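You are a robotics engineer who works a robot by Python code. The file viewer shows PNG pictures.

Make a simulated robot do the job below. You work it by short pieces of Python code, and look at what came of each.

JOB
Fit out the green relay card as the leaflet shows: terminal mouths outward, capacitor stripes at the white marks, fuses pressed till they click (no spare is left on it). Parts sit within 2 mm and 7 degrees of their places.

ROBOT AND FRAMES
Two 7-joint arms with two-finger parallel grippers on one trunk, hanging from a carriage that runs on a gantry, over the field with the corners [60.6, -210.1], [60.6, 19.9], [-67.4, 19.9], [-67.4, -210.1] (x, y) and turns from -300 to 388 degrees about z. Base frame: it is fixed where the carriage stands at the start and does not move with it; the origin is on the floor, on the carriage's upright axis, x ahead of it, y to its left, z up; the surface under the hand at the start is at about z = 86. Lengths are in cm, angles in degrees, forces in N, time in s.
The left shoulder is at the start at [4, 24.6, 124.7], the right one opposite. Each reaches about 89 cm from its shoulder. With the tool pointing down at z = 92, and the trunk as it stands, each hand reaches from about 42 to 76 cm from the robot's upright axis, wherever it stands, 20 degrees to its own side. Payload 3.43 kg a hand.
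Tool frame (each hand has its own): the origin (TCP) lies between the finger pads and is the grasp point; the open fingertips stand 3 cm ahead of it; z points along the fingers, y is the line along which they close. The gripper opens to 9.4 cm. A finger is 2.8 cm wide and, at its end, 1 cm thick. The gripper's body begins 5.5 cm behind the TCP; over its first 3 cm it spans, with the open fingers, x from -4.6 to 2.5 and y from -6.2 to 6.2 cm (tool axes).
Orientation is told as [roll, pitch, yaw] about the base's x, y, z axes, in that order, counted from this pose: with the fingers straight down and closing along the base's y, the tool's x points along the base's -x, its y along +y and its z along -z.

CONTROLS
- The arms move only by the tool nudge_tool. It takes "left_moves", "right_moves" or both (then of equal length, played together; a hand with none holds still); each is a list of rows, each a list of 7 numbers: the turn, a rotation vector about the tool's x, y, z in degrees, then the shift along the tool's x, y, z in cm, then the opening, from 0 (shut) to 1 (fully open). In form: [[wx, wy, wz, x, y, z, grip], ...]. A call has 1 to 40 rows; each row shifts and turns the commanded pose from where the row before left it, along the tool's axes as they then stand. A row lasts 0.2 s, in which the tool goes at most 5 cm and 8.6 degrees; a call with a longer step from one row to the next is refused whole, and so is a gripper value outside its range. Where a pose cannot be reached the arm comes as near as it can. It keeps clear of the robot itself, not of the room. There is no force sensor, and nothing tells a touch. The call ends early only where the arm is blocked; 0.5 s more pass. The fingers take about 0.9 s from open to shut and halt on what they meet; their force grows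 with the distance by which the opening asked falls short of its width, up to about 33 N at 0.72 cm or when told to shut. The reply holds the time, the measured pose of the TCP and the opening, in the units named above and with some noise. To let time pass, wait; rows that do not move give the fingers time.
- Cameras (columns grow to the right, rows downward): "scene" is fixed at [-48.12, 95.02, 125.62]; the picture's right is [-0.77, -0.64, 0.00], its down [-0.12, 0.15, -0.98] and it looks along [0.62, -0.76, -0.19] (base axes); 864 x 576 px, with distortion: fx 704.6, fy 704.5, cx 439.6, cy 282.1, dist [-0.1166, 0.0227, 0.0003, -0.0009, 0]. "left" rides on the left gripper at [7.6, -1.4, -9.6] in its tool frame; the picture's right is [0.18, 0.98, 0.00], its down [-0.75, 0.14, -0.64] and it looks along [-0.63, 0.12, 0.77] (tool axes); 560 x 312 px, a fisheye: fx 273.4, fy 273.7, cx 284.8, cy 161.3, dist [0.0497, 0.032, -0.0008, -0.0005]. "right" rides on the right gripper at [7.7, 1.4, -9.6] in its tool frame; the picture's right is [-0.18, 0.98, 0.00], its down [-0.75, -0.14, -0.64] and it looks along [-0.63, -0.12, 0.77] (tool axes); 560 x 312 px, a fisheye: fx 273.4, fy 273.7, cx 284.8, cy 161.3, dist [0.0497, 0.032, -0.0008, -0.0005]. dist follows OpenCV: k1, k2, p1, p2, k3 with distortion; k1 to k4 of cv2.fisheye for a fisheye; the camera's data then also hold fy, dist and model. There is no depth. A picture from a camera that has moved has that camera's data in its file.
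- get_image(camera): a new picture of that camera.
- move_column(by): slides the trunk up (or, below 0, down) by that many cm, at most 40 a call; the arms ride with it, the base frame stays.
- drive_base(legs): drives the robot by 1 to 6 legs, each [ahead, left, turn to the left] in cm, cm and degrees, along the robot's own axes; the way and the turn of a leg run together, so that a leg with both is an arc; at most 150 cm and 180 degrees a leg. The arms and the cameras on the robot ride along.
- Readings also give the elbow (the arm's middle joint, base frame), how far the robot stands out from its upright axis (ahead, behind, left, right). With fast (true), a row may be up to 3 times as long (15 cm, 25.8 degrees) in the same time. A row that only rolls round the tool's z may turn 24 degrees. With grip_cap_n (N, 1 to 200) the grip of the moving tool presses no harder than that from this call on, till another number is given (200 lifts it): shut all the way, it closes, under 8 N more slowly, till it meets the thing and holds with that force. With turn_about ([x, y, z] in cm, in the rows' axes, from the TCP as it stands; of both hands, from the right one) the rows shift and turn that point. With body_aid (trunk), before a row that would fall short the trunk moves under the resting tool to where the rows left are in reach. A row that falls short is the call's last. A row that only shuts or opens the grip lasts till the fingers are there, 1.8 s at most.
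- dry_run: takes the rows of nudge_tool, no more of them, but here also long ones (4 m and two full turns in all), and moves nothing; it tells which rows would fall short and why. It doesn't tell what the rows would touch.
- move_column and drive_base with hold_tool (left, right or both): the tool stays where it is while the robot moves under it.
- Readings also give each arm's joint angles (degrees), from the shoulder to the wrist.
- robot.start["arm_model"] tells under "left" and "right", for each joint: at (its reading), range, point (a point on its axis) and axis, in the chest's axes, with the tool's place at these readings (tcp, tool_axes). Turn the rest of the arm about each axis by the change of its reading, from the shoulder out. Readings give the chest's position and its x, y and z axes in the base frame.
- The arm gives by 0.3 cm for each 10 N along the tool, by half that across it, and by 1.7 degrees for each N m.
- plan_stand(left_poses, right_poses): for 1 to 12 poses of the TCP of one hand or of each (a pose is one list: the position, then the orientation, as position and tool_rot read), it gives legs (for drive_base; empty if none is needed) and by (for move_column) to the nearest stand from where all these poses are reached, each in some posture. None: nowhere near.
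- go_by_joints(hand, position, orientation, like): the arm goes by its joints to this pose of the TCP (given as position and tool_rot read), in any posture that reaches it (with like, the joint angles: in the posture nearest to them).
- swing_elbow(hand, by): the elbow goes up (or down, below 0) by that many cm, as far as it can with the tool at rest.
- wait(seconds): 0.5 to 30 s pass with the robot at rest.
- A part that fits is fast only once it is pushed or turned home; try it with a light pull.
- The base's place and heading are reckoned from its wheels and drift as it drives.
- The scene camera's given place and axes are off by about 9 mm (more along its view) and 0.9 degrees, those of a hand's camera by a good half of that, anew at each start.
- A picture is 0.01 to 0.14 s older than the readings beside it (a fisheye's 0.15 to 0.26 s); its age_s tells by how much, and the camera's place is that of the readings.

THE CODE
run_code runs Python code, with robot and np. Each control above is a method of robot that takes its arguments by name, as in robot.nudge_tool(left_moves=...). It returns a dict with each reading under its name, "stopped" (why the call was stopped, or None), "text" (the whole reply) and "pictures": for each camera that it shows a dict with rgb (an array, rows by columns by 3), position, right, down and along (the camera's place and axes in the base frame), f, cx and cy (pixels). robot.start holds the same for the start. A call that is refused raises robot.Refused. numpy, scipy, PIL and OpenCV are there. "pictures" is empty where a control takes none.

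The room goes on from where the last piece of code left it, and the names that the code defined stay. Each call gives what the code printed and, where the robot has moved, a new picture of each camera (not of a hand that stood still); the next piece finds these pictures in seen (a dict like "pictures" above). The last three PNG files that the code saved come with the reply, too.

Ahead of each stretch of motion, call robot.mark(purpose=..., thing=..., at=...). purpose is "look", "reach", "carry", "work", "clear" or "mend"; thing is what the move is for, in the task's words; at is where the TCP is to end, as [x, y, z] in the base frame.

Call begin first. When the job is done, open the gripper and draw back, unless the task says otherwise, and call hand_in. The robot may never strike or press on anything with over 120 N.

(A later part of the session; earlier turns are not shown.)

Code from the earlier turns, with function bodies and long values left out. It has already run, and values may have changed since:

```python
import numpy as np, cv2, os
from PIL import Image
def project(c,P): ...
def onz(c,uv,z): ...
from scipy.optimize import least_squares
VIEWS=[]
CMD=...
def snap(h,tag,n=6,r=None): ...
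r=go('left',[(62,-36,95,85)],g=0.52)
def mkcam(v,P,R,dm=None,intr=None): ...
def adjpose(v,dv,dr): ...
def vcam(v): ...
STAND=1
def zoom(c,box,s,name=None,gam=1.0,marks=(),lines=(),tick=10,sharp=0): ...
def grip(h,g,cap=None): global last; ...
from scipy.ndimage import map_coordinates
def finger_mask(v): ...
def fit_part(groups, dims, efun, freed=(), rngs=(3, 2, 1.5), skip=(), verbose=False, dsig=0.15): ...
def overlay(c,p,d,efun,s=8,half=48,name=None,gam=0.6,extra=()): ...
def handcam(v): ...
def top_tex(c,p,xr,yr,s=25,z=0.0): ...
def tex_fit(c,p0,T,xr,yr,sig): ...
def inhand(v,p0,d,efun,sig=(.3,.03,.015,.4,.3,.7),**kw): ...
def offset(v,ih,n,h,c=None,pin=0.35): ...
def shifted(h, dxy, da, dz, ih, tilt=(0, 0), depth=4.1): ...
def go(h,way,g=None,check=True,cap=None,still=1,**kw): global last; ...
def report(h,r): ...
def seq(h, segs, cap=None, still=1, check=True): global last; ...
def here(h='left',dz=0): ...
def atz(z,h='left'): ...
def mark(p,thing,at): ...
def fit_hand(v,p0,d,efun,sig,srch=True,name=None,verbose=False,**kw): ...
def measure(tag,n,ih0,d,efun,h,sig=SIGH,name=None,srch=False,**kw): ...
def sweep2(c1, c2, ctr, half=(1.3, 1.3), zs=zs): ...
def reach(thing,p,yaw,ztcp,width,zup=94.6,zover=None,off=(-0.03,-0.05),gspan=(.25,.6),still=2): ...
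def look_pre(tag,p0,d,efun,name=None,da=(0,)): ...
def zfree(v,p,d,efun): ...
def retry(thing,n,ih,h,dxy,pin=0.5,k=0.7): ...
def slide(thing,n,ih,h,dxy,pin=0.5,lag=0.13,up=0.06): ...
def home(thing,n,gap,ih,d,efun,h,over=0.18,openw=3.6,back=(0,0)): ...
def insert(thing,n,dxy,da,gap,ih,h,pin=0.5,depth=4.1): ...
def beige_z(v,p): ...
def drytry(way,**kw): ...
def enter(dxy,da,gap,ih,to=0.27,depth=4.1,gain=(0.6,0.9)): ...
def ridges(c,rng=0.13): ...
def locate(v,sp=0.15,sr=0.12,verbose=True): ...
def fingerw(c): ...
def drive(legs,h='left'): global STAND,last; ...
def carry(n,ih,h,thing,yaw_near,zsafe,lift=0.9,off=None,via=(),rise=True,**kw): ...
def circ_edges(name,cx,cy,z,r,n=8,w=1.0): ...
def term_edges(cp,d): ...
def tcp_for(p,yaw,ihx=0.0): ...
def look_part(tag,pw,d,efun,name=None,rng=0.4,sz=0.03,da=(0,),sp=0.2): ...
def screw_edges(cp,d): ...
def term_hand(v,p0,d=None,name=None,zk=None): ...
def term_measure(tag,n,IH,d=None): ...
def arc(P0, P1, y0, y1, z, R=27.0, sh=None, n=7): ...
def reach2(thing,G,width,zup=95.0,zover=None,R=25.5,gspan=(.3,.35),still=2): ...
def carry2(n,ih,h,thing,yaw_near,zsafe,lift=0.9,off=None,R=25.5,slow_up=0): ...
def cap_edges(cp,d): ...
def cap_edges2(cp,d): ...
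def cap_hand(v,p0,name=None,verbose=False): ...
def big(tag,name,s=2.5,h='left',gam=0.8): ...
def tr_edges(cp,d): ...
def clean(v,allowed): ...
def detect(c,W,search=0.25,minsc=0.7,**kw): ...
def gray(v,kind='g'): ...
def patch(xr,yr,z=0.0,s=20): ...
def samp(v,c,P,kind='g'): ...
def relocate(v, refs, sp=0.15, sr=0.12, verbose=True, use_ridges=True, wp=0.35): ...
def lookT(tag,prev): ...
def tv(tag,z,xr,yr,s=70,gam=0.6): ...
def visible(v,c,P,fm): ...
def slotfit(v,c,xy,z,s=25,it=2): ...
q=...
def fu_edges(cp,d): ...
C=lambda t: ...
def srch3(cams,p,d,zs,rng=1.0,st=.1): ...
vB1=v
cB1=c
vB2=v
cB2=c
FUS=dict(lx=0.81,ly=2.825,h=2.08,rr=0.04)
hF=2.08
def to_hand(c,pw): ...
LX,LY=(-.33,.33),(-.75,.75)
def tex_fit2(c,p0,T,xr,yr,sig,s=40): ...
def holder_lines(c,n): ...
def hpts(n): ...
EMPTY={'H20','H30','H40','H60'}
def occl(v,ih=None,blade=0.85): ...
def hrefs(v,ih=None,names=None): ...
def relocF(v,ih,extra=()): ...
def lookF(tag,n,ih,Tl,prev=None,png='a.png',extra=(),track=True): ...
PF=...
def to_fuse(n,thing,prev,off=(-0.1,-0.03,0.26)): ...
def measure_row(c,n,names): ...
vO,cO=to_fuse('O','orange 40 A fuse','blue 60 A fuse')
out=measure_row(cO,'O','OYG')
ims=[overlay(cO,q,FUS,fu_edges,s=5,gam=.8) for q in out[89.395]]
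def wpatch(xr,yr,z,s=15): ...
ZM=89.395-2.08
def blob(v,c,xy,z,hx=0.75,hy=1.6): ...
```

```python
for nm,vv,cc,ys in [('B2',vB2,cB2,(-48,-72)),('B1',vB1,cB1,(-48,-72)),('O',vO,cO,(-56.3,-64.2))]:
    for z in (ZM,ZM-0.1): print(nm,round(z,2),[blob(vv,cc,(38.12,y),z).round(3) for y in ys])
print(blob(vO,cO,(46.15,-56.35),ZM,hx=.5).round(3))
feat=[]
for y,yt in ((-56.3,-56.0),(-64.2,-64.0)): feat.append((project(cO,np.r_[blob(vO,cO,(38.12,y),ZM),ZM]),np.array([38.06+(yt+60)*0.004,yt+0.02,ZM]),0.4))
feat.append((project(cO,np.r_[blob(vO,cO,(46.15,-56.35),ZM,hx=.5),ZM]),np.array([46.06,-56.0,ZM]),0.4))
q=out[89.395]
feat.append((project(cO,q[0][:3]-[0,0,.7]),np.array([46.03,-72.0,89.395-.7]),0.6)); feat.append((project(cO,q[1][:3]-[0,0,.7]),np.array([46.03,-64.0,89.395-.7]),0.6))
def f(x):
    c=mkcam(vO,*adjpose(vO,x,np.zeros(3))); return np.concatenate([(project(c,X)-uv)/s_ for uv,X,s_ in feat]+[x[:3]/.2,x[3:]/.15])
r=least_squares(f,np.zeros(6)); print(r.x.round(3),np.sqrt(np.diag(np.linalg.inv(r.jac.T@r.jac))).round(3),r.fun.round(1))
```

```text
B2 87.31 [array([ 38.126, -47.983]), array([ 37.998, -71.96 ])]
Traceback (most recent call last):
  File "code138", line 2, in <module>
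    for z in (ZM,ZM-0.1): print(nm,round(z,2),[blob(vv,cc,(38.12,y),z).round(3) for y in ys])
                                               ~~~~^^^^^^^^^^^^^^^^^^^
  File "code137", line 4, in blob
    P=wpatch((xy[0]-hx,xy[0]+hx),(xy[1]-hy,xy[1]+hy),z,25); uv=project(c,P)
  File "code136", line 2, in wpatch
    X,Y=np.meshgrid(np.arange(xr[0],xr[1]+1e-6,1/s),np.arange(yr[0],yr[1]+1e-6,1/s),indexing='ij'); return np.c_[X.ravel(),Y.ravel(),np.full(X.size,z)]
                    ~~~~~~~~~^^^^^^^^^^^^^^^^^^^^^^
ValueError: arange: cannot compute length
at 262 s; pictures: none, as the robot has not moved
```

```python
def blob(v,c,xy,z,hx=0.75,hy=1.6):
    xy=np.array(xy,float)
    for i in range(4):
        P=wpatch((xy[0]-hx,xy[0]+hx),(xy[1]-hy,xy[1]+hy),z,25); uv=project(c,P)
        g=map_coordinates(gray(v),[uv[:,1],uv[:,0]],order=1)
        hi=np.percentile(g,85); lo=np.percentile(g,3); w=np.clip((hi-g)/(hi-lo)-0.35,0,0.25); xy=(P[:,:2]*w[:,None]).sum(0)/w.sum()
    return xy
for nm,vv,cc,ys in [('B2',vB2,cB2,(-48,-72)),('B1',vB1,cB1,(-48,-72)),('O',vO,cO,(-56.3,-64.2))]:
    for z in (ZM,): print(nm,round(z,2),[blob(vv,cc,(38.12,y),z).round(3) for y in ys])
print(blob(vO,cO,(46.15,-56.35),ZM,hx=.5).round(3))
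feat=[]
for y,yt in ((-56.3,-56.0),(-64.2,-64.0)): feat.append((project(cO,np.r_[blob(vO,cO,(38.12,y),ZM),ZM]),np.array([38.06+(yt+60)*0.004,yt+0.02,ZM]),0.4))
feat.append((project(cO,np.r_[blob(vO,cO,(46.15,-56.35),ZM,hx=.5),ZM]),np.array([46.06,-56.0,ZM]),0.4))
q=out[89.395]
feat.append((project(cO,q[0][:3]-[0,0,.7]),np.array([46.03,-72.0,89.395-.7]),0.6)); feat.append((project(cO,q[1][:3]-[0,0,.7]),np.array([46.03,-64.0,89.395-.7]),0.6))
def f(x):
    c=mkcam(vO,*adjpose(vO,x,np.zeros(3))); return np.concatenate([(project(c,X)-uv)/s_ for uv,X,s_ in feat]+[x[:3]/.2,x[3:]/.15])
r=least_squares(f,np.zeros(6)); print(r.x.round(3),np.sqrt(np.diag(np.linalg.inv(r.jac.T@r.jac))).round(3),r.fun.round(1))
```

```text
B2 87.31 [array([ 38.126, -48.006]), array([ 38.004, -71.975])]
B1 87.31 [array([ 38.152, -48.103]), array([ 38.045, -71.999])]
O 87.31 [array([ 38.189, -56.315]), array([ 38.137, -64.301])]
[ 46.116 -56.35 ]
[-0.005  0.205  0.106  0.058 -0.028 -0.1  ] [0.033 0.023 0.043 0.125 0.128 0.1  ] [ 0.3  0.1 -1.6 -0.8 -0.3  0.4  0.7  0.2  0.9  0.2 -0.   1.   0.5  0.4 -0.2 -0.7]
at 262 s; pictures: none, as the robot has not moved
```

```python
def grip_fuse(n,vpre,cpre,p0,ztop):
    ps,_,sd=fit_part([([cpre],np.r_[p0[:2],ztop,0,0,0],[.3,.3,.002,2,.02,.02])],FUS,fu_edges,rngs=(2,1.5,1.3)); ih0=to_hand(cpre,ps[0]); print('before',ih0.round(3))
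    Tl=top_tex(handcam(vpre),ih0,LX,LY,s=40)
    grip('left',0.0,cap=200)
    v=snap('left','gripF'+n,8); v['st']=STAND
    q=ih0.copy(); q[1]=0
    p,sc=tex_fit2(handcam(v),q,Tl,LX,LY,[.1,.1,.002,.3,.01,.01]); print('label',p.round(3),round(sc,3))
    ps,_,sd=fit_part([([handcam(v)],p,[.3,.01,.002,2,.1,.02])],FUS,fu_edges,rngs=(1.5,1.3)); print('edges',ps[0].round(3))
    assert 2.7<last['left_width']<2.92 and sc>0.9
    ih=p.copy(); ih[0]=(p[0]+ps[0][0])/2; ih[3]=180+0.3*((p[3]+ps[0][3])/2-180); ih[5]=0
    Tl=top_tex(handcam(v),ih,LX,LY,s=40)
    return ih,Tl
ihF,TO=grip_fuse('O',vO,cO,out[89.295][0],89.32)
print(ihF)
carry2('H40',ihF,hF,'orange 40 A fuse',180,97.3,lift=2.45,off=(0.08,-0.17,-0.14))
v=snap('left','tmp',1); VIEWS.pop()
v,dxy,da,gap,_=lookF('hovH40','H40',ihF,TO)
```

```text
before [  0.055   0.091  -1.654 179.832  -0.114   0.088]
t=263.2 pos [46.12, -72.14, 90.9] err [-0.01 -0.15  0.19] rot [-0.1  0.1 -0.1] w 2.76 q [91, 8, -114, 106, -66, -6, 7] chest z 129.89 
label [  0.01    0.     -1.654 179.896  -0.115   0.088] 0.963
edges [  0.008   0.     -1.653 179.757  -0.142   0.088]
[  0.00857382   0.00044175  -1.65354056 179.94794296  -0.11498029   0.        ]
27 rows t=268.7 pos [33.63, -9.66, 93.91] err [ 0.04  0.02 -0.08] rot [-0.4  0.1 -0.1] w 2.76 q [68, 106, -92, 102, -66, 2, -94] chest z 129.96 
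ncc [0.97, 0.98, 0.96] lines 7 dv [ 0.04 -0.13 -0.05  0.07  0.05  0.12] sd [0.01  0.009 0.015] P [33.64 -9.79 93.89] rpy [  0.29  -0.07 179.6 ]
true-cmd [ 0.05 -0.11 -0.1 ]
label [-0.008  0.001 -0.001 -0.642] 0.93
H40: in hand [  0.01   0.    -1.65 179.95  -0.11   0.  ] | to go xy [ 0.036 -0.039] yaw 0.05 gap 2.49 tilt fix [0.29 0.04]
at 269 s; pictures: scene, left, a.png
```

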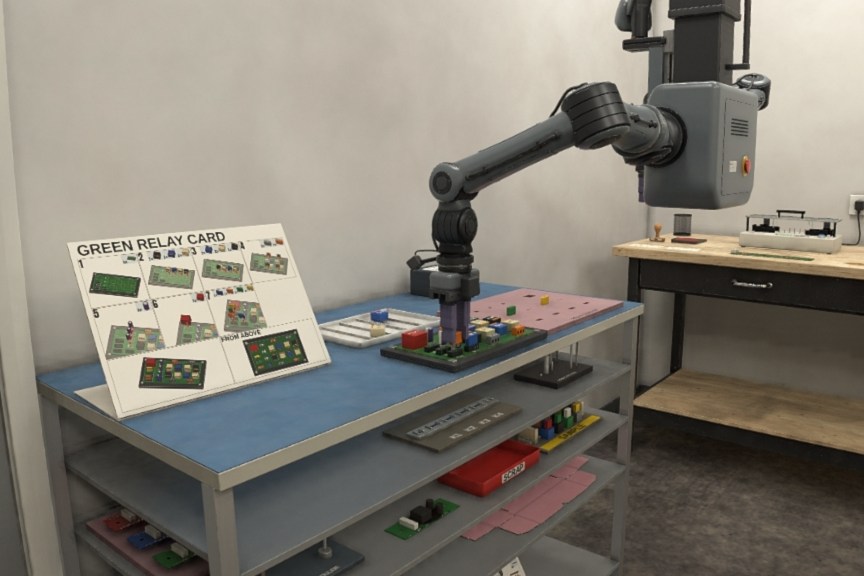

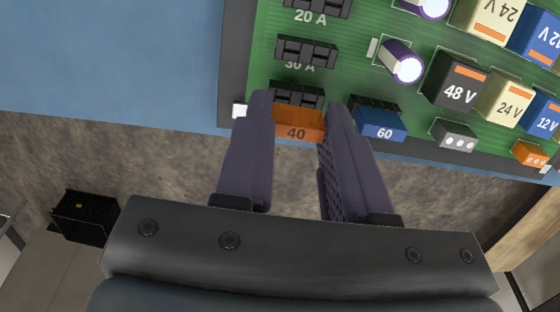

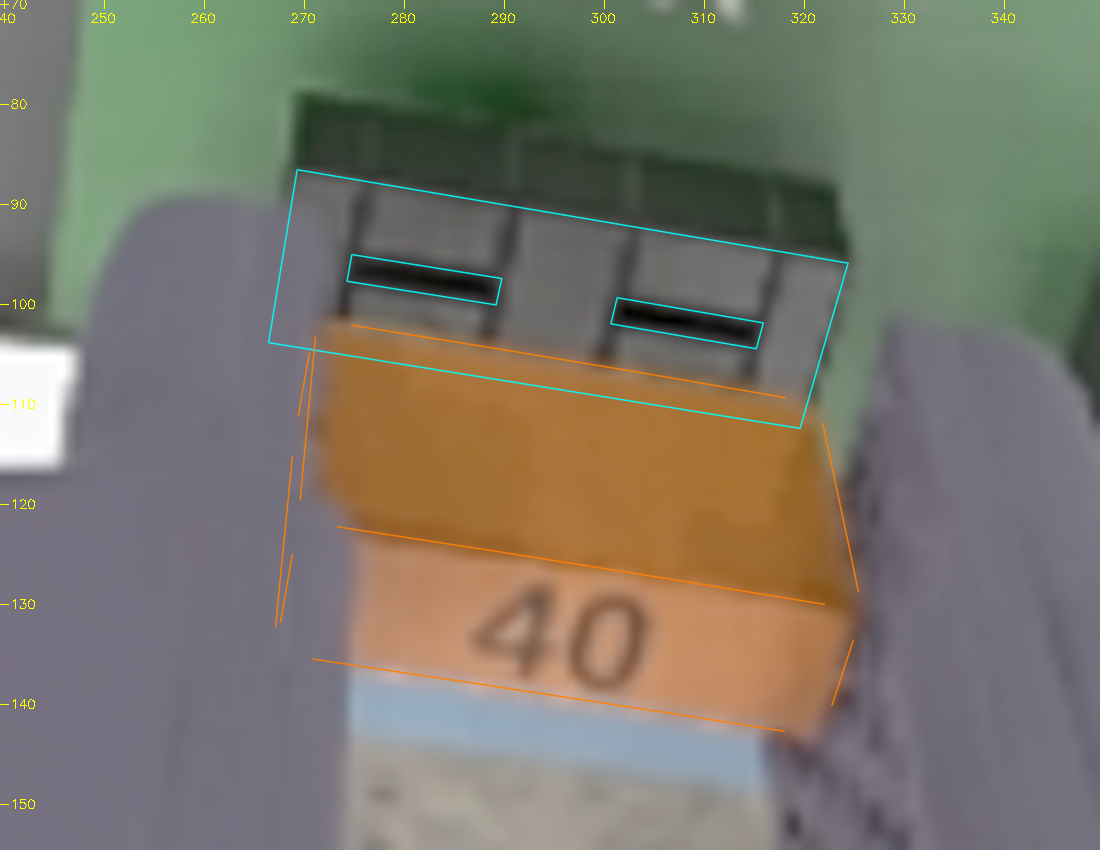

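```python
def enterF(thing,n,v,dxy,da,gap,ih,Tl,gain=(0.5,0.9)):
    mark('work',thing,here(dz=-(gap-1.1)))
    a=shifted('left',dxy*np.array(gain),da*.7,-min(0.25,max(gap-2.2,0)),ih,depth=4.5); b=list(a); b[2]=CMD['left']['P'][2]-(gap-1.72)
    seq('left',[([a],dict(v=.5,acc=3)),([b],dict(v=.25,acc=3))],still=2)
    return lookF('in'+n,n,ih,Tl,v)
v,dxy,da,gap,_=enterF('orange 40 A fuse','H40',v,dxy,da,gap,ihF,TO)
```

```text
6 rows t=270.0 pos [33.55, -9.82, 93.33] err [-0.06 -0.1   0.11] rot [-0.5  0.1 -0.1] w 2.76 q [67, 106, -92, 102, -65, 1, -94] chest z 129.96 
ncc [0.97, 0.98] lines 5 dv [ 0.18 -0.07 -0.11  0.11  0.03  0.02] sd [0.01  0.011 0.022] P [33.72 -9.78 93.25] rpy [  0.33  -0.1  179.59]
true-cmd [ 0.11 -0.06  0.02]
label [-0.007  0.001 -0.001 -0.44 ] 0.925
H40: in hand [  0.01   0.    -1.65 179.95  -0.11   0.  ] | to go xy [-0.037 -0.047] yaw 0.06 gap 1.84 tilt fix [0.33 0.02]
at 270 s; pictures: scene, left, a.png
```

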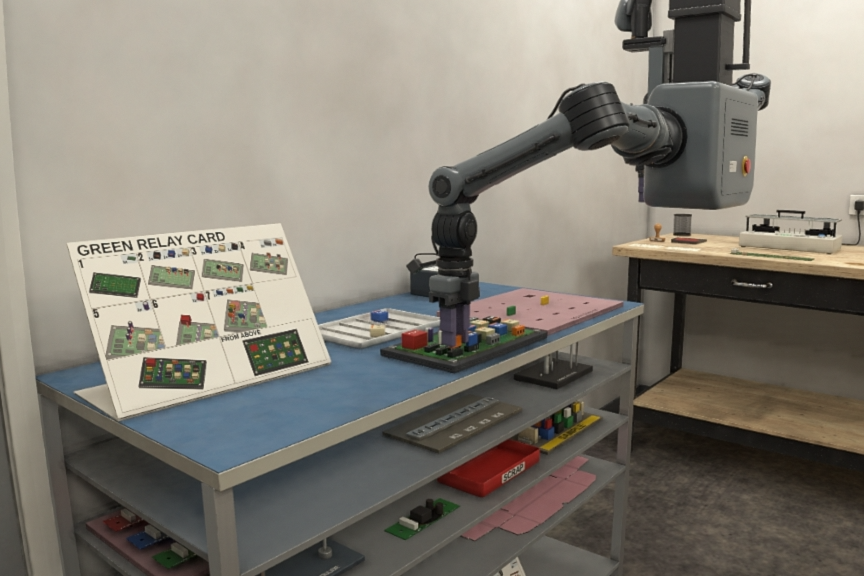

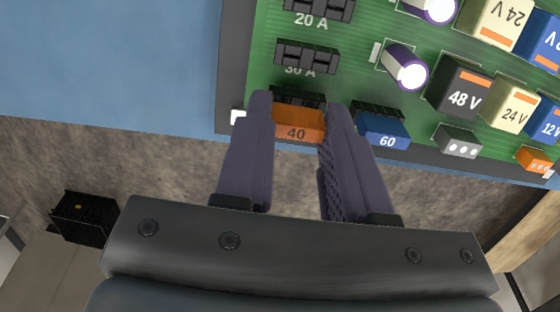

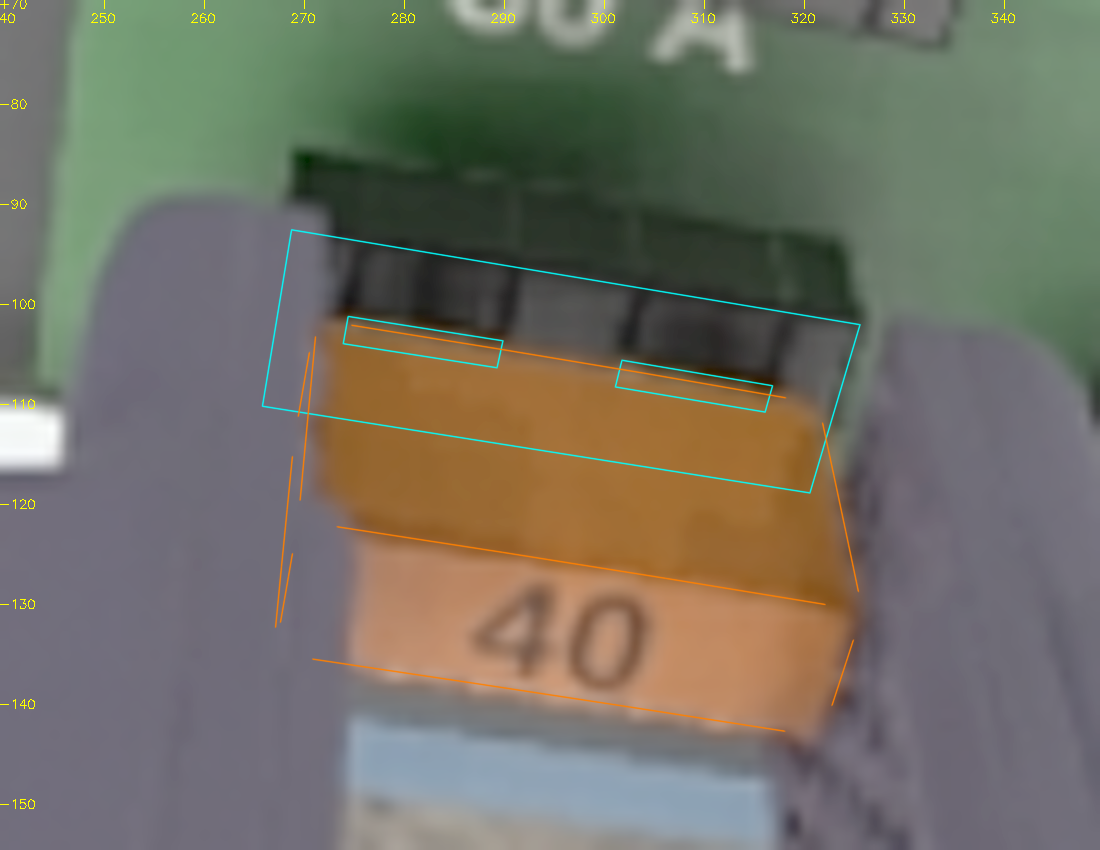

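```python
s=CMD['left']; a=(s['P'][0]-0.04,s['P'][1]-0.06,s['P'][2]-0.08,s['yaw']); b=(a[0],a[1],s['P'][2]-0.35,a[3])
seq('left',[([a],dict(v=.1,acc=3)),([b],dict(v=.2,acc=3))],still=2)
v,dxy,da,gap,_=lookF('in2H40','H40',ihF,TO,v)
```

```text
6 rows t=271.3 pos [33.69, -9.83, 93.11] err [ 0.12 -0.05  0.24] rot [-0.3  0.1 -0.2] w 2.76 q [67, 106, -93, 102, -64, 1, -94] chest z 129.96 
ncc [0.97, 0.98] lines 5 dv [ 0.07 -0.02  0.05  0.07  0.03  0.08] sd [0.01  0.011 0.022] P [33.71 -9.8  93.09] rpy [  0.24  -0.02 179.59]
true-cmd [ 0.14 -0.02  0.22]
label [-0.008  0.001 -0.001 -0.4  ] 0.923
H40: in hand [  0.01   0.    -1.65 179.95  -0.11   0.  ] | to go xy [-0.036 -0.037] yaw 0.05 gap 1.69 tilt fix [0.24 0.09]
at 271 s; pictures: scene, a.png
```

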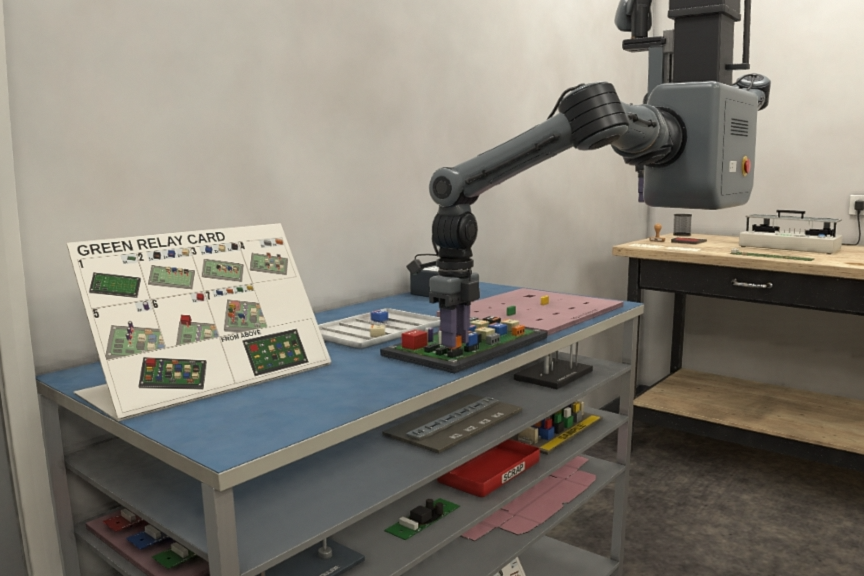

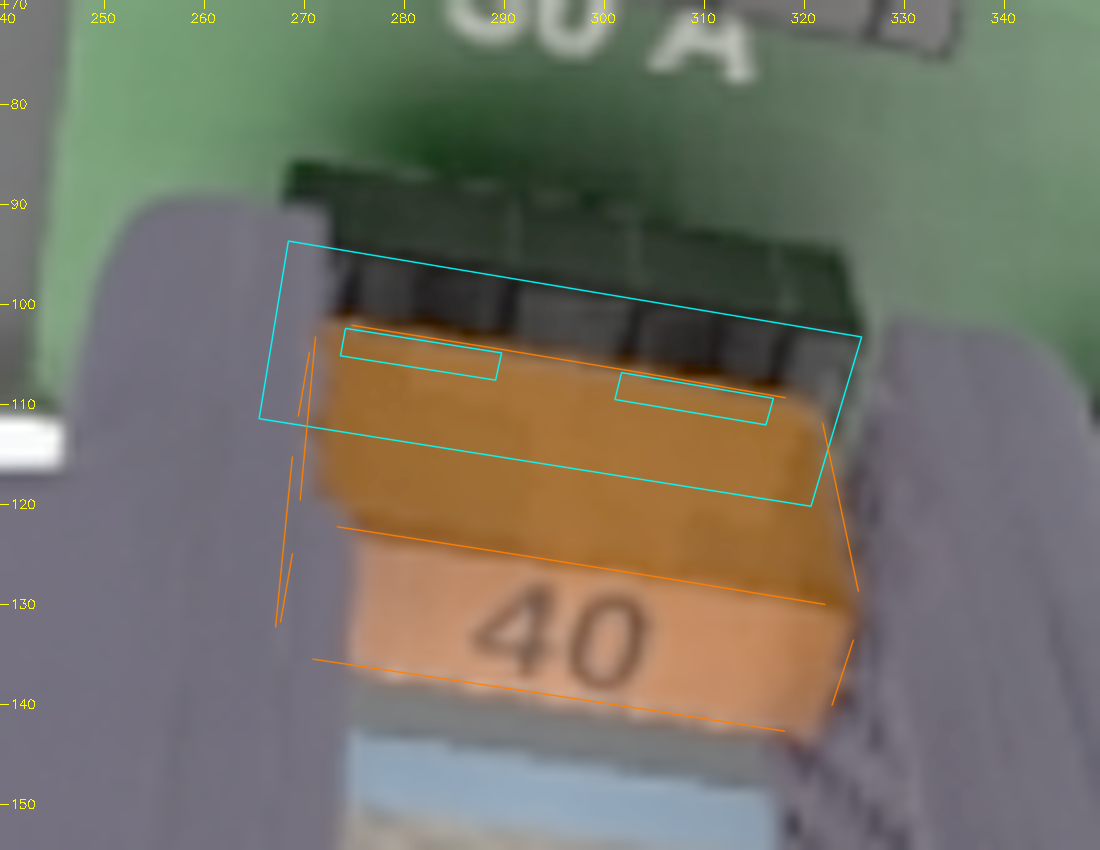

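```python
def pressF(thing,n,v,gap,ih,Tl,over=0.75):
    ztrue=vcam(v)['P'][2]-(gap-1.13)
    mark('work',thing,atz(ztrue))
    seq('left',[([atz(ztrue-over)],dict(v=.35,acc=3))],still=2)
    return lookF('p'+n,n,ih,Tl,v)
def pullF(thing,n,v,ih,Tl,up=0.34):
    ztrue=vcam(v)['P'][2]
    mark('work',thing,atz(ztrue))
    seq('left',[([atz(ztrue+up)],dict(v=.4,acc=3))],still=2)
    return lookF('pull'+n,n,ih,Tl,v,png='b.png')
v,dxy,da,gap,_=pressF('orange 40 A fuse','H40',v,gap,ihF,TO)
if gap<1.2: v,dxy,da,gap,_=pullF('orange 40 A fuse','H40',v,ihF,TO)
```

```text
6 rows t=272.6 pos [33.66, -9.67, 92.73] err [0.09 0.11 0.95] rot [-0.5  0.1 -0.1] w 2.76 q [66, 105, -93, 102, -63, 1, -94] chest z 130.03 
ncc [0.98, 0.97] lines 3 dv [ 0.1  -0.15 -0.15  0.06  0.03  0.03] sd [0.009 0.01  0.022] P [33.72 -9.78 92.51] rpy [  0.42  -0.09 179.64]
true-cmd [ 0.14 -0.01  0.73]
label [-0.008  0.003 -0.001 -0.381] 0.923
H40: in hand [  0.01   0.    -1.65 179.95  -0.11   0.  ] | to go xy [-0.036 -0.035] yaw 0.01 gap 1.11 tilt fix [0.42 0.02]
5 rows t=273.7 pos [33.64, -9.7, 92.75] err [ 0.07  0.08 -0.1 ] rot [-0.1  0.  -0.1] w 2.76 q [66, 105, -93, 102, -63, 1, -94] chest z 129.78 
ncc [0.97, 0.97] lines 4 dv [ 0.06 -0.13 -0.12  0.05  0.02  0.02] sd [0.009 0.01  0.022] P [33.7  -9.82 92.52] rpy [ -0.01   0.06 179.63]
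true-cmd [ 0.13 -0.04 -0.33]
label [-0.008 -0.    -0.001 -0.302] 0.925
H40: in hand [  0.01   0.    -1.65 179.95  -0.11   0.  ] | to go xy [-0.034 -0.034] yaw 0.02 gap 1.12 tilt fix [-0.01  0.17]
at 274 s; pictures: scene, left, a.png, b.png
```

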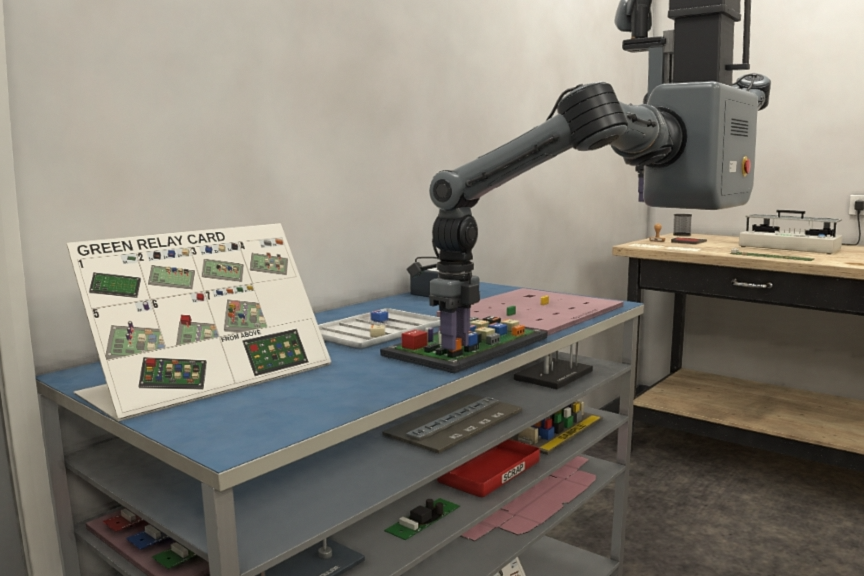

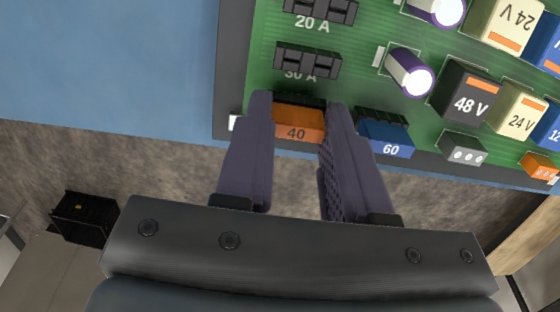

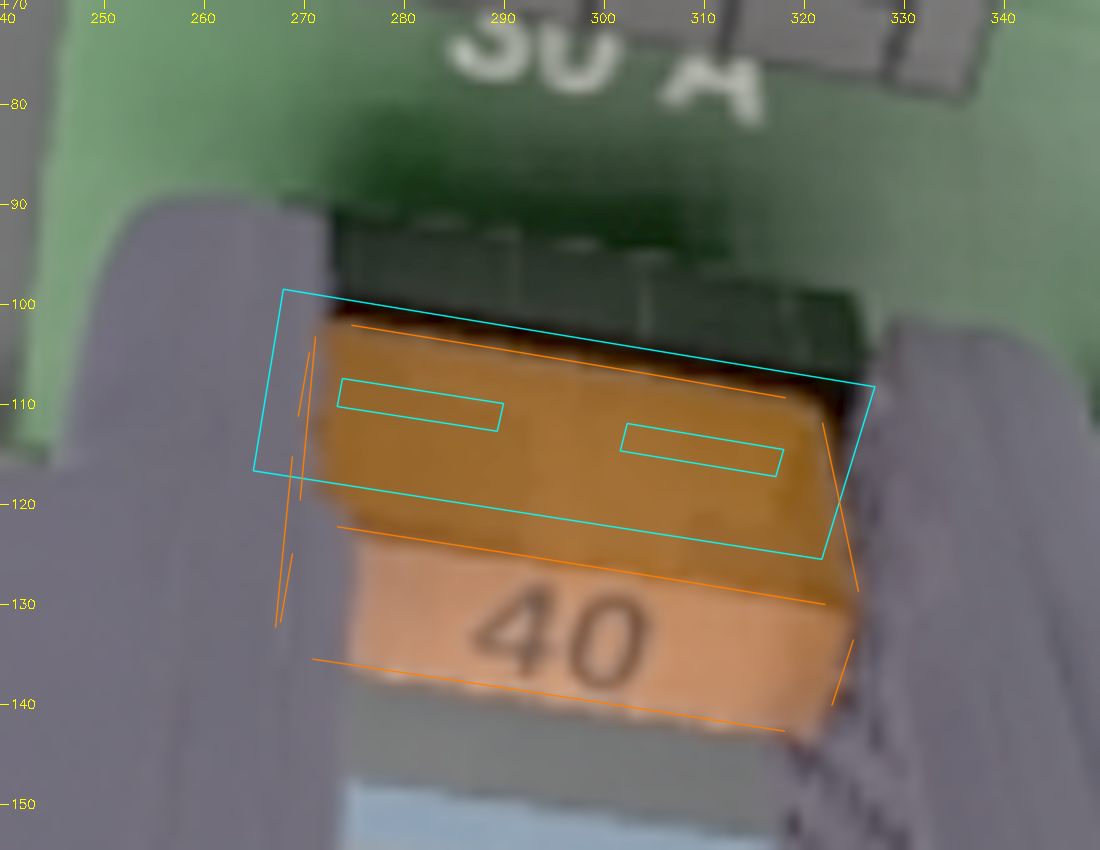

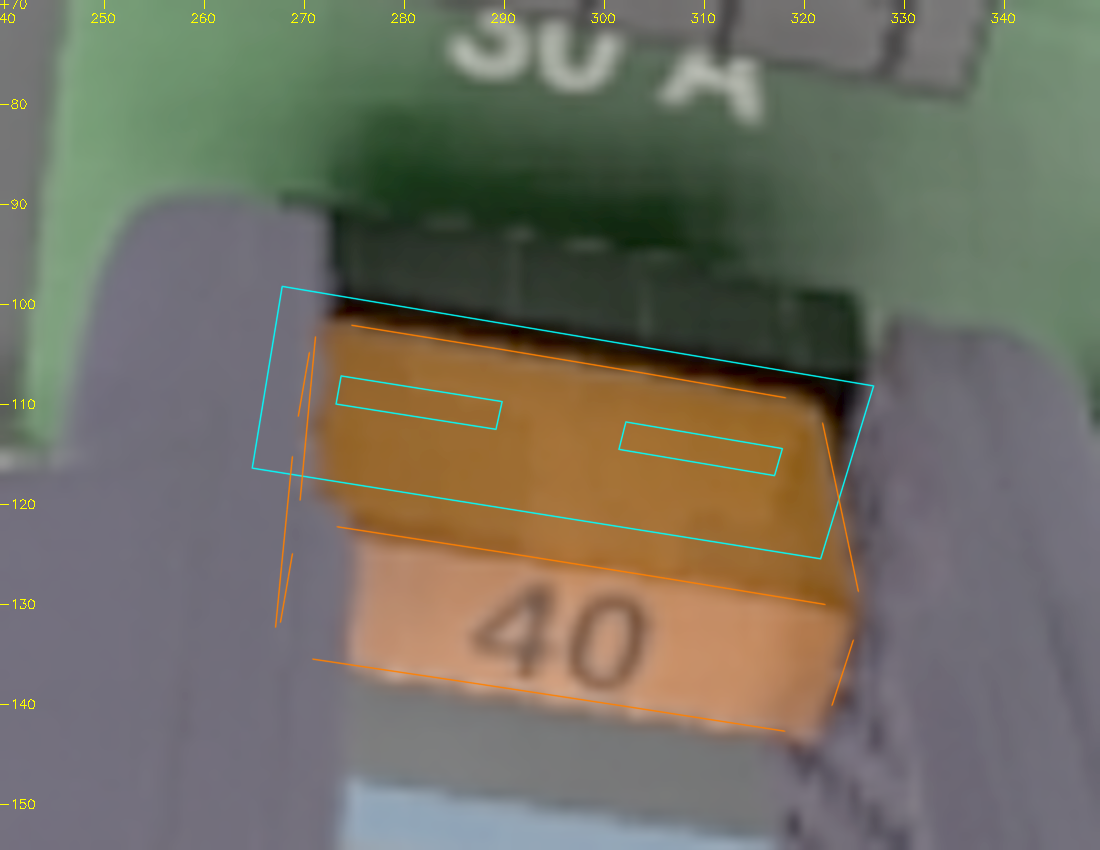

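```python
EMPTY.discard('H40')
vG,cG=to_fuse('G','green 30 A fuse','orange 40 A fuse',off=(-0.1,-0.05,0.2))
out=measure_row(cG,'G','GY')
ims=[overlay(cG,q,FUS,fu_edges,s=6,gam=.8) for q in out[89.395]]; Image.fromarray(np.hstack(ims)).save('a.png')
```

```text
1 rows t=274.5 pos [33.56, -9.95, 92.88] err [-0.01 -0.17  0.03] rot [-0.1  0.  -0.1] w 3.9 q [66, 106, -93, 102, -64, 1, -93] chest z 129.8 
18 rows t=278.2 pos [46.16, -48.26, 90.85] err [-0.02 -0.28  0.08] rot [-0.4  0.2  0. ] w 3.9 q [87, 52, -112, 121, -70, -13, -23] chest z 129.75 
tool [ 46.152 -48.172  90.825] true-cmd [-0.03 -0.19  0.06]
89.395 {'G': [46.135, -48.124, -0.205], 'Y': [46.063, -64.18, 0.427]}
89.295 {'G': [46.068, -48.139, -0.192], 'Y': [46.002, -64.325, 0.752]}
at 278 s; pictures: scene, left, a.png
```

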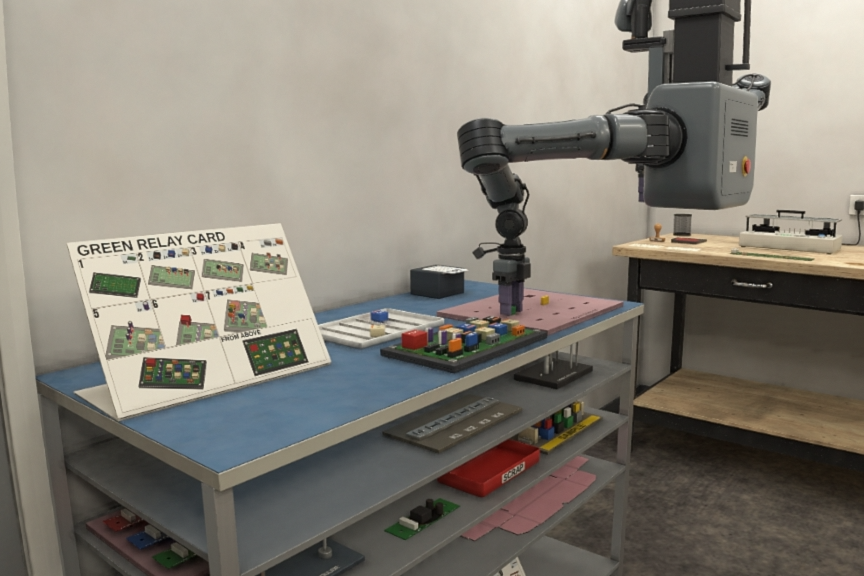

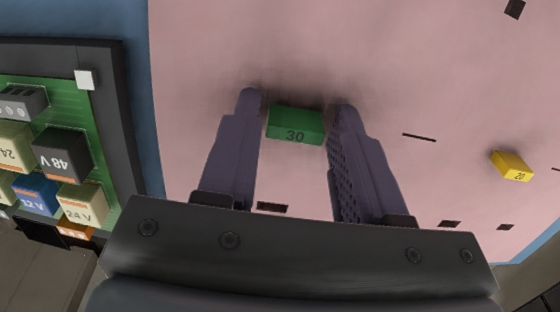

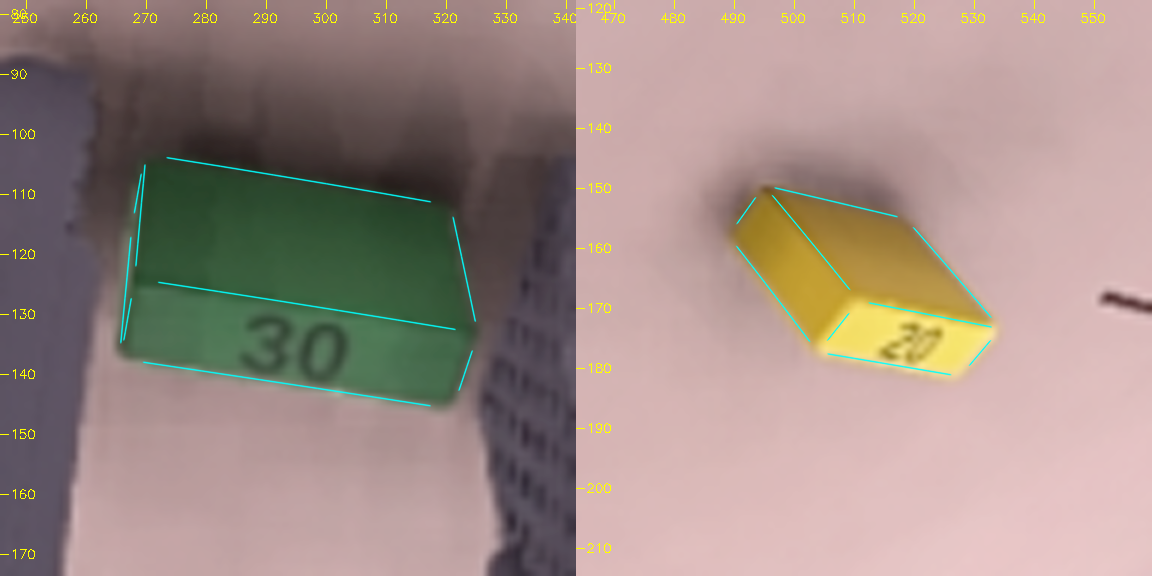

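```python
BIAS=np.array([-0.035,-0.035])
ihF,TG=grip_fuse('G',vG,cG,out[89.395][0],89.41)
print(ihF)
carry2('H30',ihF,hF,'green 30 A fuse',180,97.3,lift=2.45,off=(0.08-0.035,-0.13-0.035,-0.12))
v,dxy,da,gap,_=lookF('hovH30','H30',ihF,TG)
```

```text
before [  0.002  -0.059  -1.415 179.751  -0.171   0.306]
t=279.0 pos [46.14, -48.23, 90.84] err [-0.04 -0.25  0.07] rot [-0.4  0.3  0. ] w 2.79 q [87, 52, -112, 121, -70, -13, -23] chest z 129.75 
label [  0.027  -0.003  -1.416 179.489  -0.174   0.305] 0.951
edges [  0.026  -0.003  -1.416 179.845  -0.198   0.305]
[  0.02650129  -0.0032861   -1.4164388  179.90016544  -0.17449802   0.        ]
21 rows t=283.3 pos [36.49, -9.87, 93.7] err [-0.05 -0.16 -0.03] rot [-0.4  0.  -0.3] w 2.79 q [71, 102, -93, 98, -68, 1, -93] chest z 130.04 
ncc [0.98, 0.96] lines 15 dv [ 0.11 -0.1  -0.05  0.11  0.05  0.1 ] sd [0.012 0.009 0.022] P [36.63 -9.9  93.65] rpy [  0.31  -0.05 179.59]
true-cmd [ 0.08 -0.18 -0.08]
label [-0.001  0.003 -0.001 -0.13 ] 0.945
H30: in hand [  0.03  -0.    -1.42 179.9   -0.17   0.  ] | to go xy [-0.037  0.041] yaw 0.11 gap 2.49 tilt fix [0.31 0.12]
at 283 s; pictures: scene, left, a.png
```

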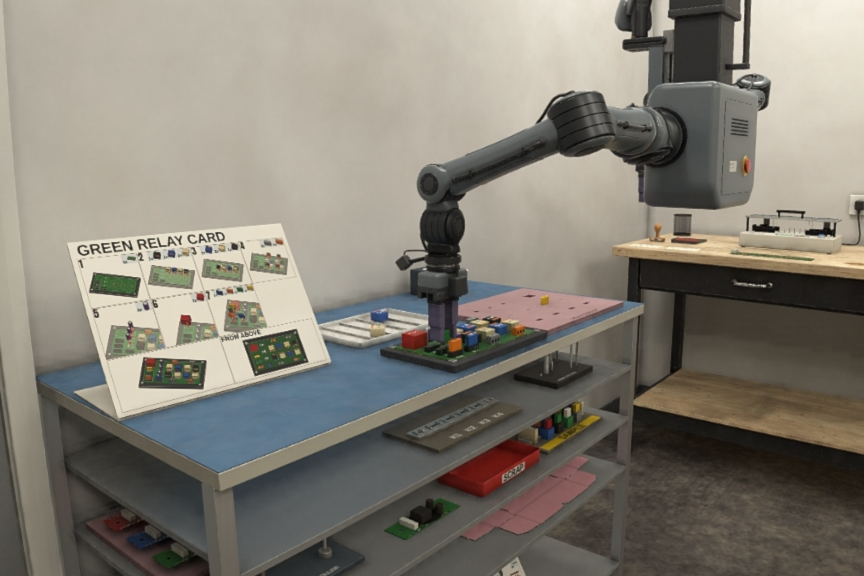

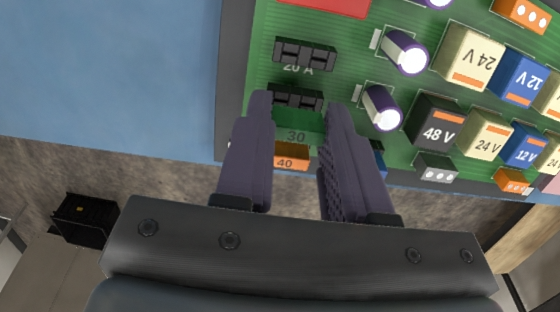

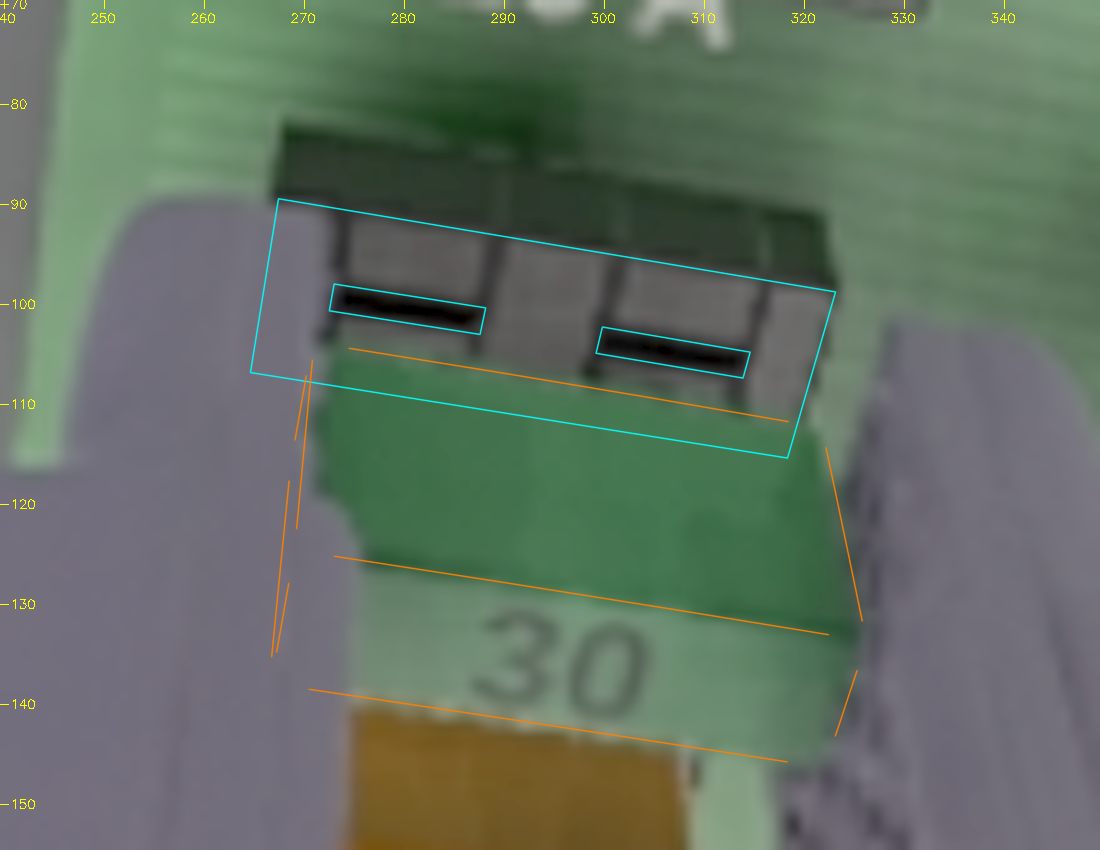

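```python
v,dxy,da,gap,_=enterF('green 30 A fuse','H30',v,np.array([-0.015,0.03]),da,gap,ihF,TG,gain=(1,1))
```

```text
6 rows t=284.6 pos [36.67, -9.79, 93.08] err [ 0.14 -0.11  0.11] rot [-0.4 -0.1 -0.3] w 2.79 q [71, 101, -94, 98, -67, 1, -93] chest z 130.04 
ncc [0.98] lines 12 dv [ 0.01 -0.11 -0.09  0.03  0.02  0.03] sd [0.014 0.01  0.03 ] P [36.63 -9.89 93.01] rpy [  0.36   0.1  179.56]
true-cmd [ 0.1  -0.21  0.04]
label [-0.003  0.002 -0.001 -0.137] 0.944
H30: in hand [  0.03  -0.    -1.42 179.9   -0.17   0.  ] | to go xy [-0.045  0.043] yaw 0.13 gap 1.84 tilt fix [0.36 0.27]
at 285 s; pictures: scene, left, a.png
```

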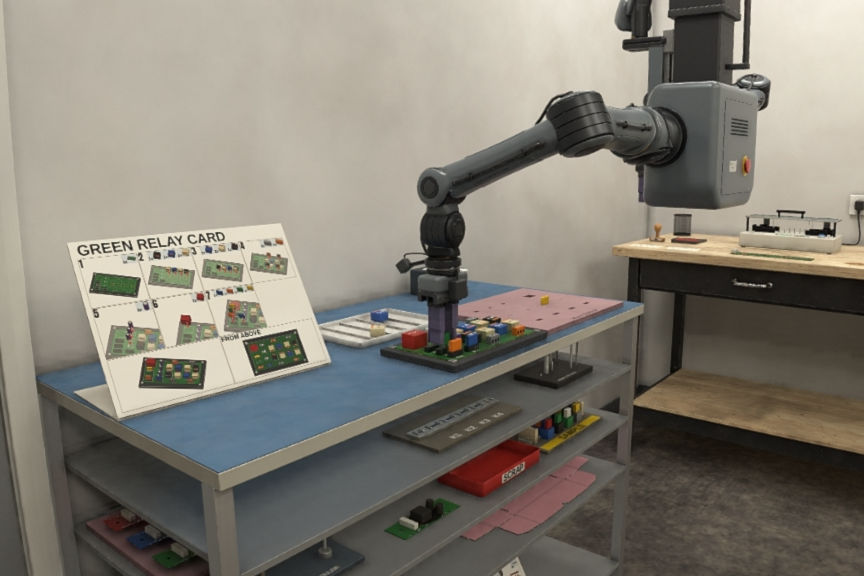

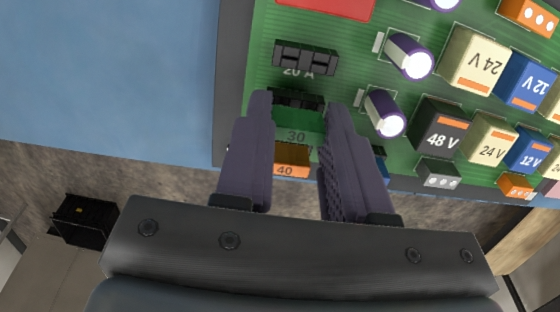

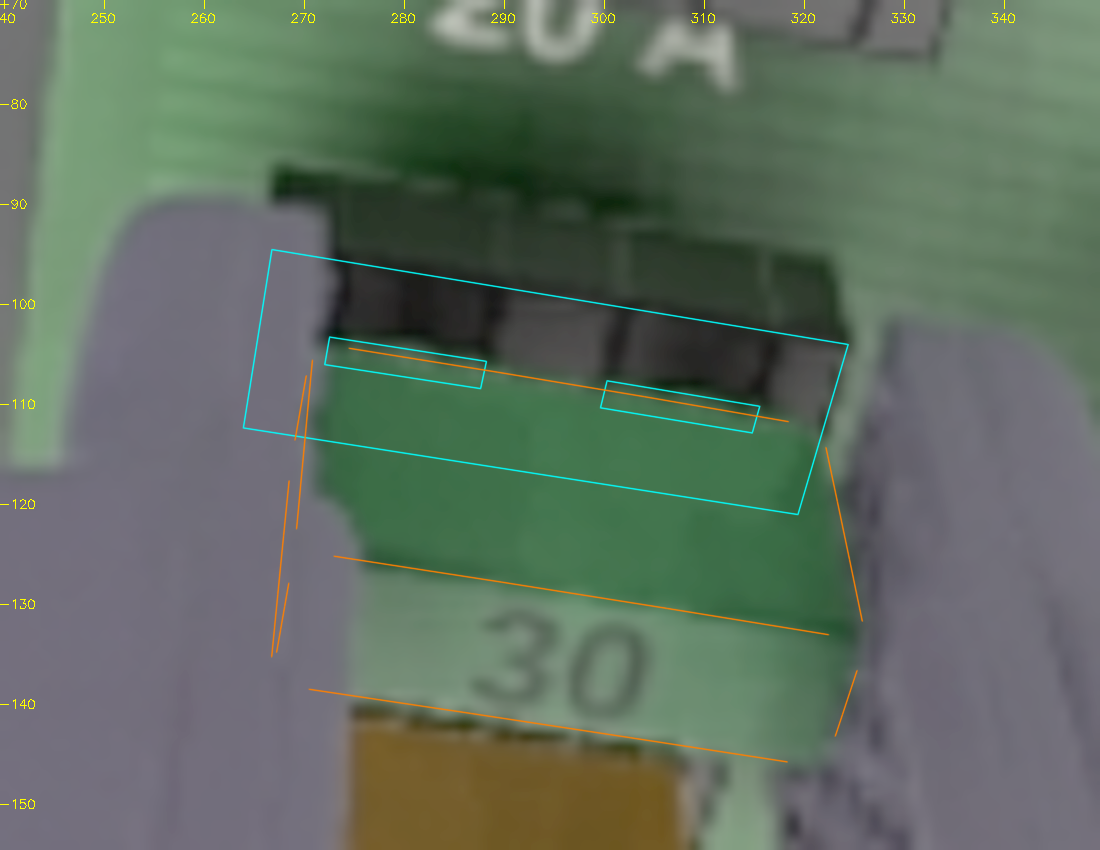

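```python
s=CMD['left']; a=(s['P'][0]-0.05,s['P'][1]+0.10,s['P'][2]-0.02,s['yaw']+0.1); b=(a[0],a[1],s['P'][2]-0.3,a[3])
seq('left',[([a],dict(v=.08,acc=3)),([b],dict(v=.2,acc=3))],still=2)
v,dxy,da,gap,_=lookF('in2H30','H30',ihF,TG,v)
```

```text
6 rows t=285.9 pos [36.62, -9.77, 92.89] err [ 0.14 -0.19  0.22] rot [-0.6  0.  -0.4] w 2.79 q [71, 101, -94, 98, -67, 1, -94] chest z 130.04 
ncc [0.98] lines 12 dv [ 0.11 -0.12 -0.08  0.03  0.    0.01] sd [0.014 0.009 0.031] P [36.64 -9.79 92.88] rpy [  0.59   0.   179.56]
true-cmd [ 0.16 -0.21  0.22]
label [-0.003  0.004 -0.001 -0.269] 0.948
H30: in hand [  0.03  -0.    -1.42 179.9   -0.17   0.  ] | to go xy [-0.05  -0.043] yaw 0.14 gap 1.72 tilt fix [0.59 0.17]
at 286 s; pictures: scene, a.png
```

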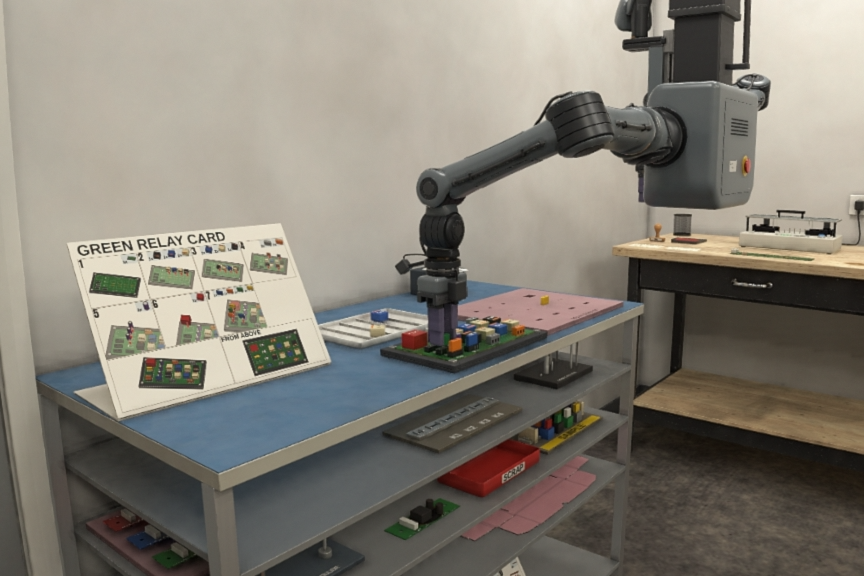

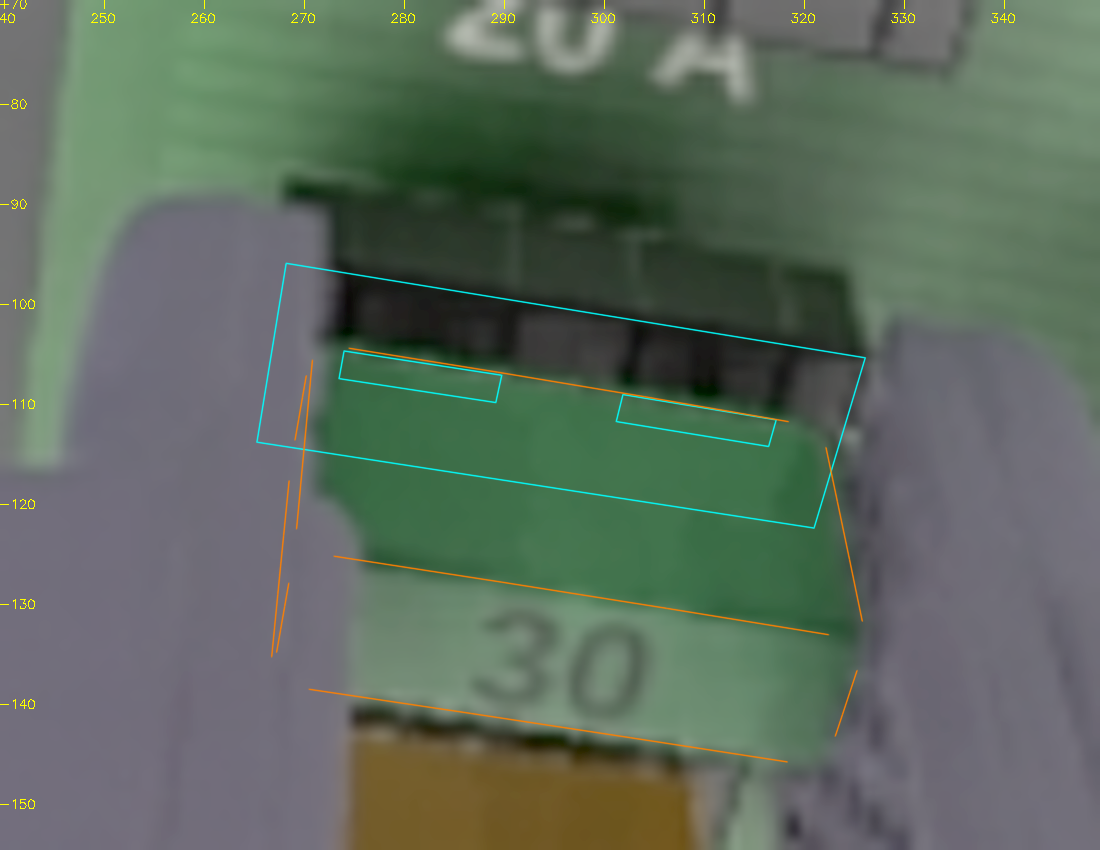

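```python
v,dxy,da,gap,_=pressF('green 30 A fuse','H30',v,gap,ihF,TG)
if gap<1.21: v,dxy,da,gap,_=pullF('green 30 A fuse','H30',v,ihF,TG)
```

```text
6 rows t=287.2 pos [36.54, -9.71, 92.42] err [ 0.06 -0.13  0.88] rot [-0.8  0.2 -0.3] w 2.79 q [70, 100, -94, 97, -66, 1, -94] chest z 129.91 
ncc [0.97] lines 16 dv [ 0.1  -0.12 -0.1   0.03  0.   -0.02] sd [0.013 0.008 0.028] P [36.64 -9.79 92.29] rpy [  0.76  -0.1  179.59]
true-cmd [ 0.16 -0.2   0.75]
label [-0.003  0.005 -0.001 -0.187] 0.951
H30: in hand [  0.03  -0.    -1.42 179.9   -0.17   0.  ] | to go xy [-0.047 -0.034] yaw 0.11 gap 1.13 tilt fix [0.76 0.07]
5 rows t=288.3 pos [36.52, -9.74, 92.44] err [ 0.04 -0.16 -0.19] rot [-0.4  0.  -0.4] w 2.79 q [70, 101, -94, 98, -66, 1, -94] chest z 129.92 
ncc [0.97] lines 14 dv [ 0.12 -0.11 -0.18  0.04  0.01  0.03] sd [0.013 0.009 0.029] P [36.64 -9.81 92.33] rpy [  0.33   0.08 179.54]
true-cmd [ 0.16 -0.23 -0.3 ]
label [-0.003  0.002 -0.001 -0.272] 0.947
H30: in hand [  0.03  -0.    -1.42 179.9   -0.17   0.  ] | to go xy [-0.054 -0.042] yaw 0.16 gap 1.16 tilt fix [0.33 0.25]
at 288 s; pictures: scene, left, a.png, b.png
```

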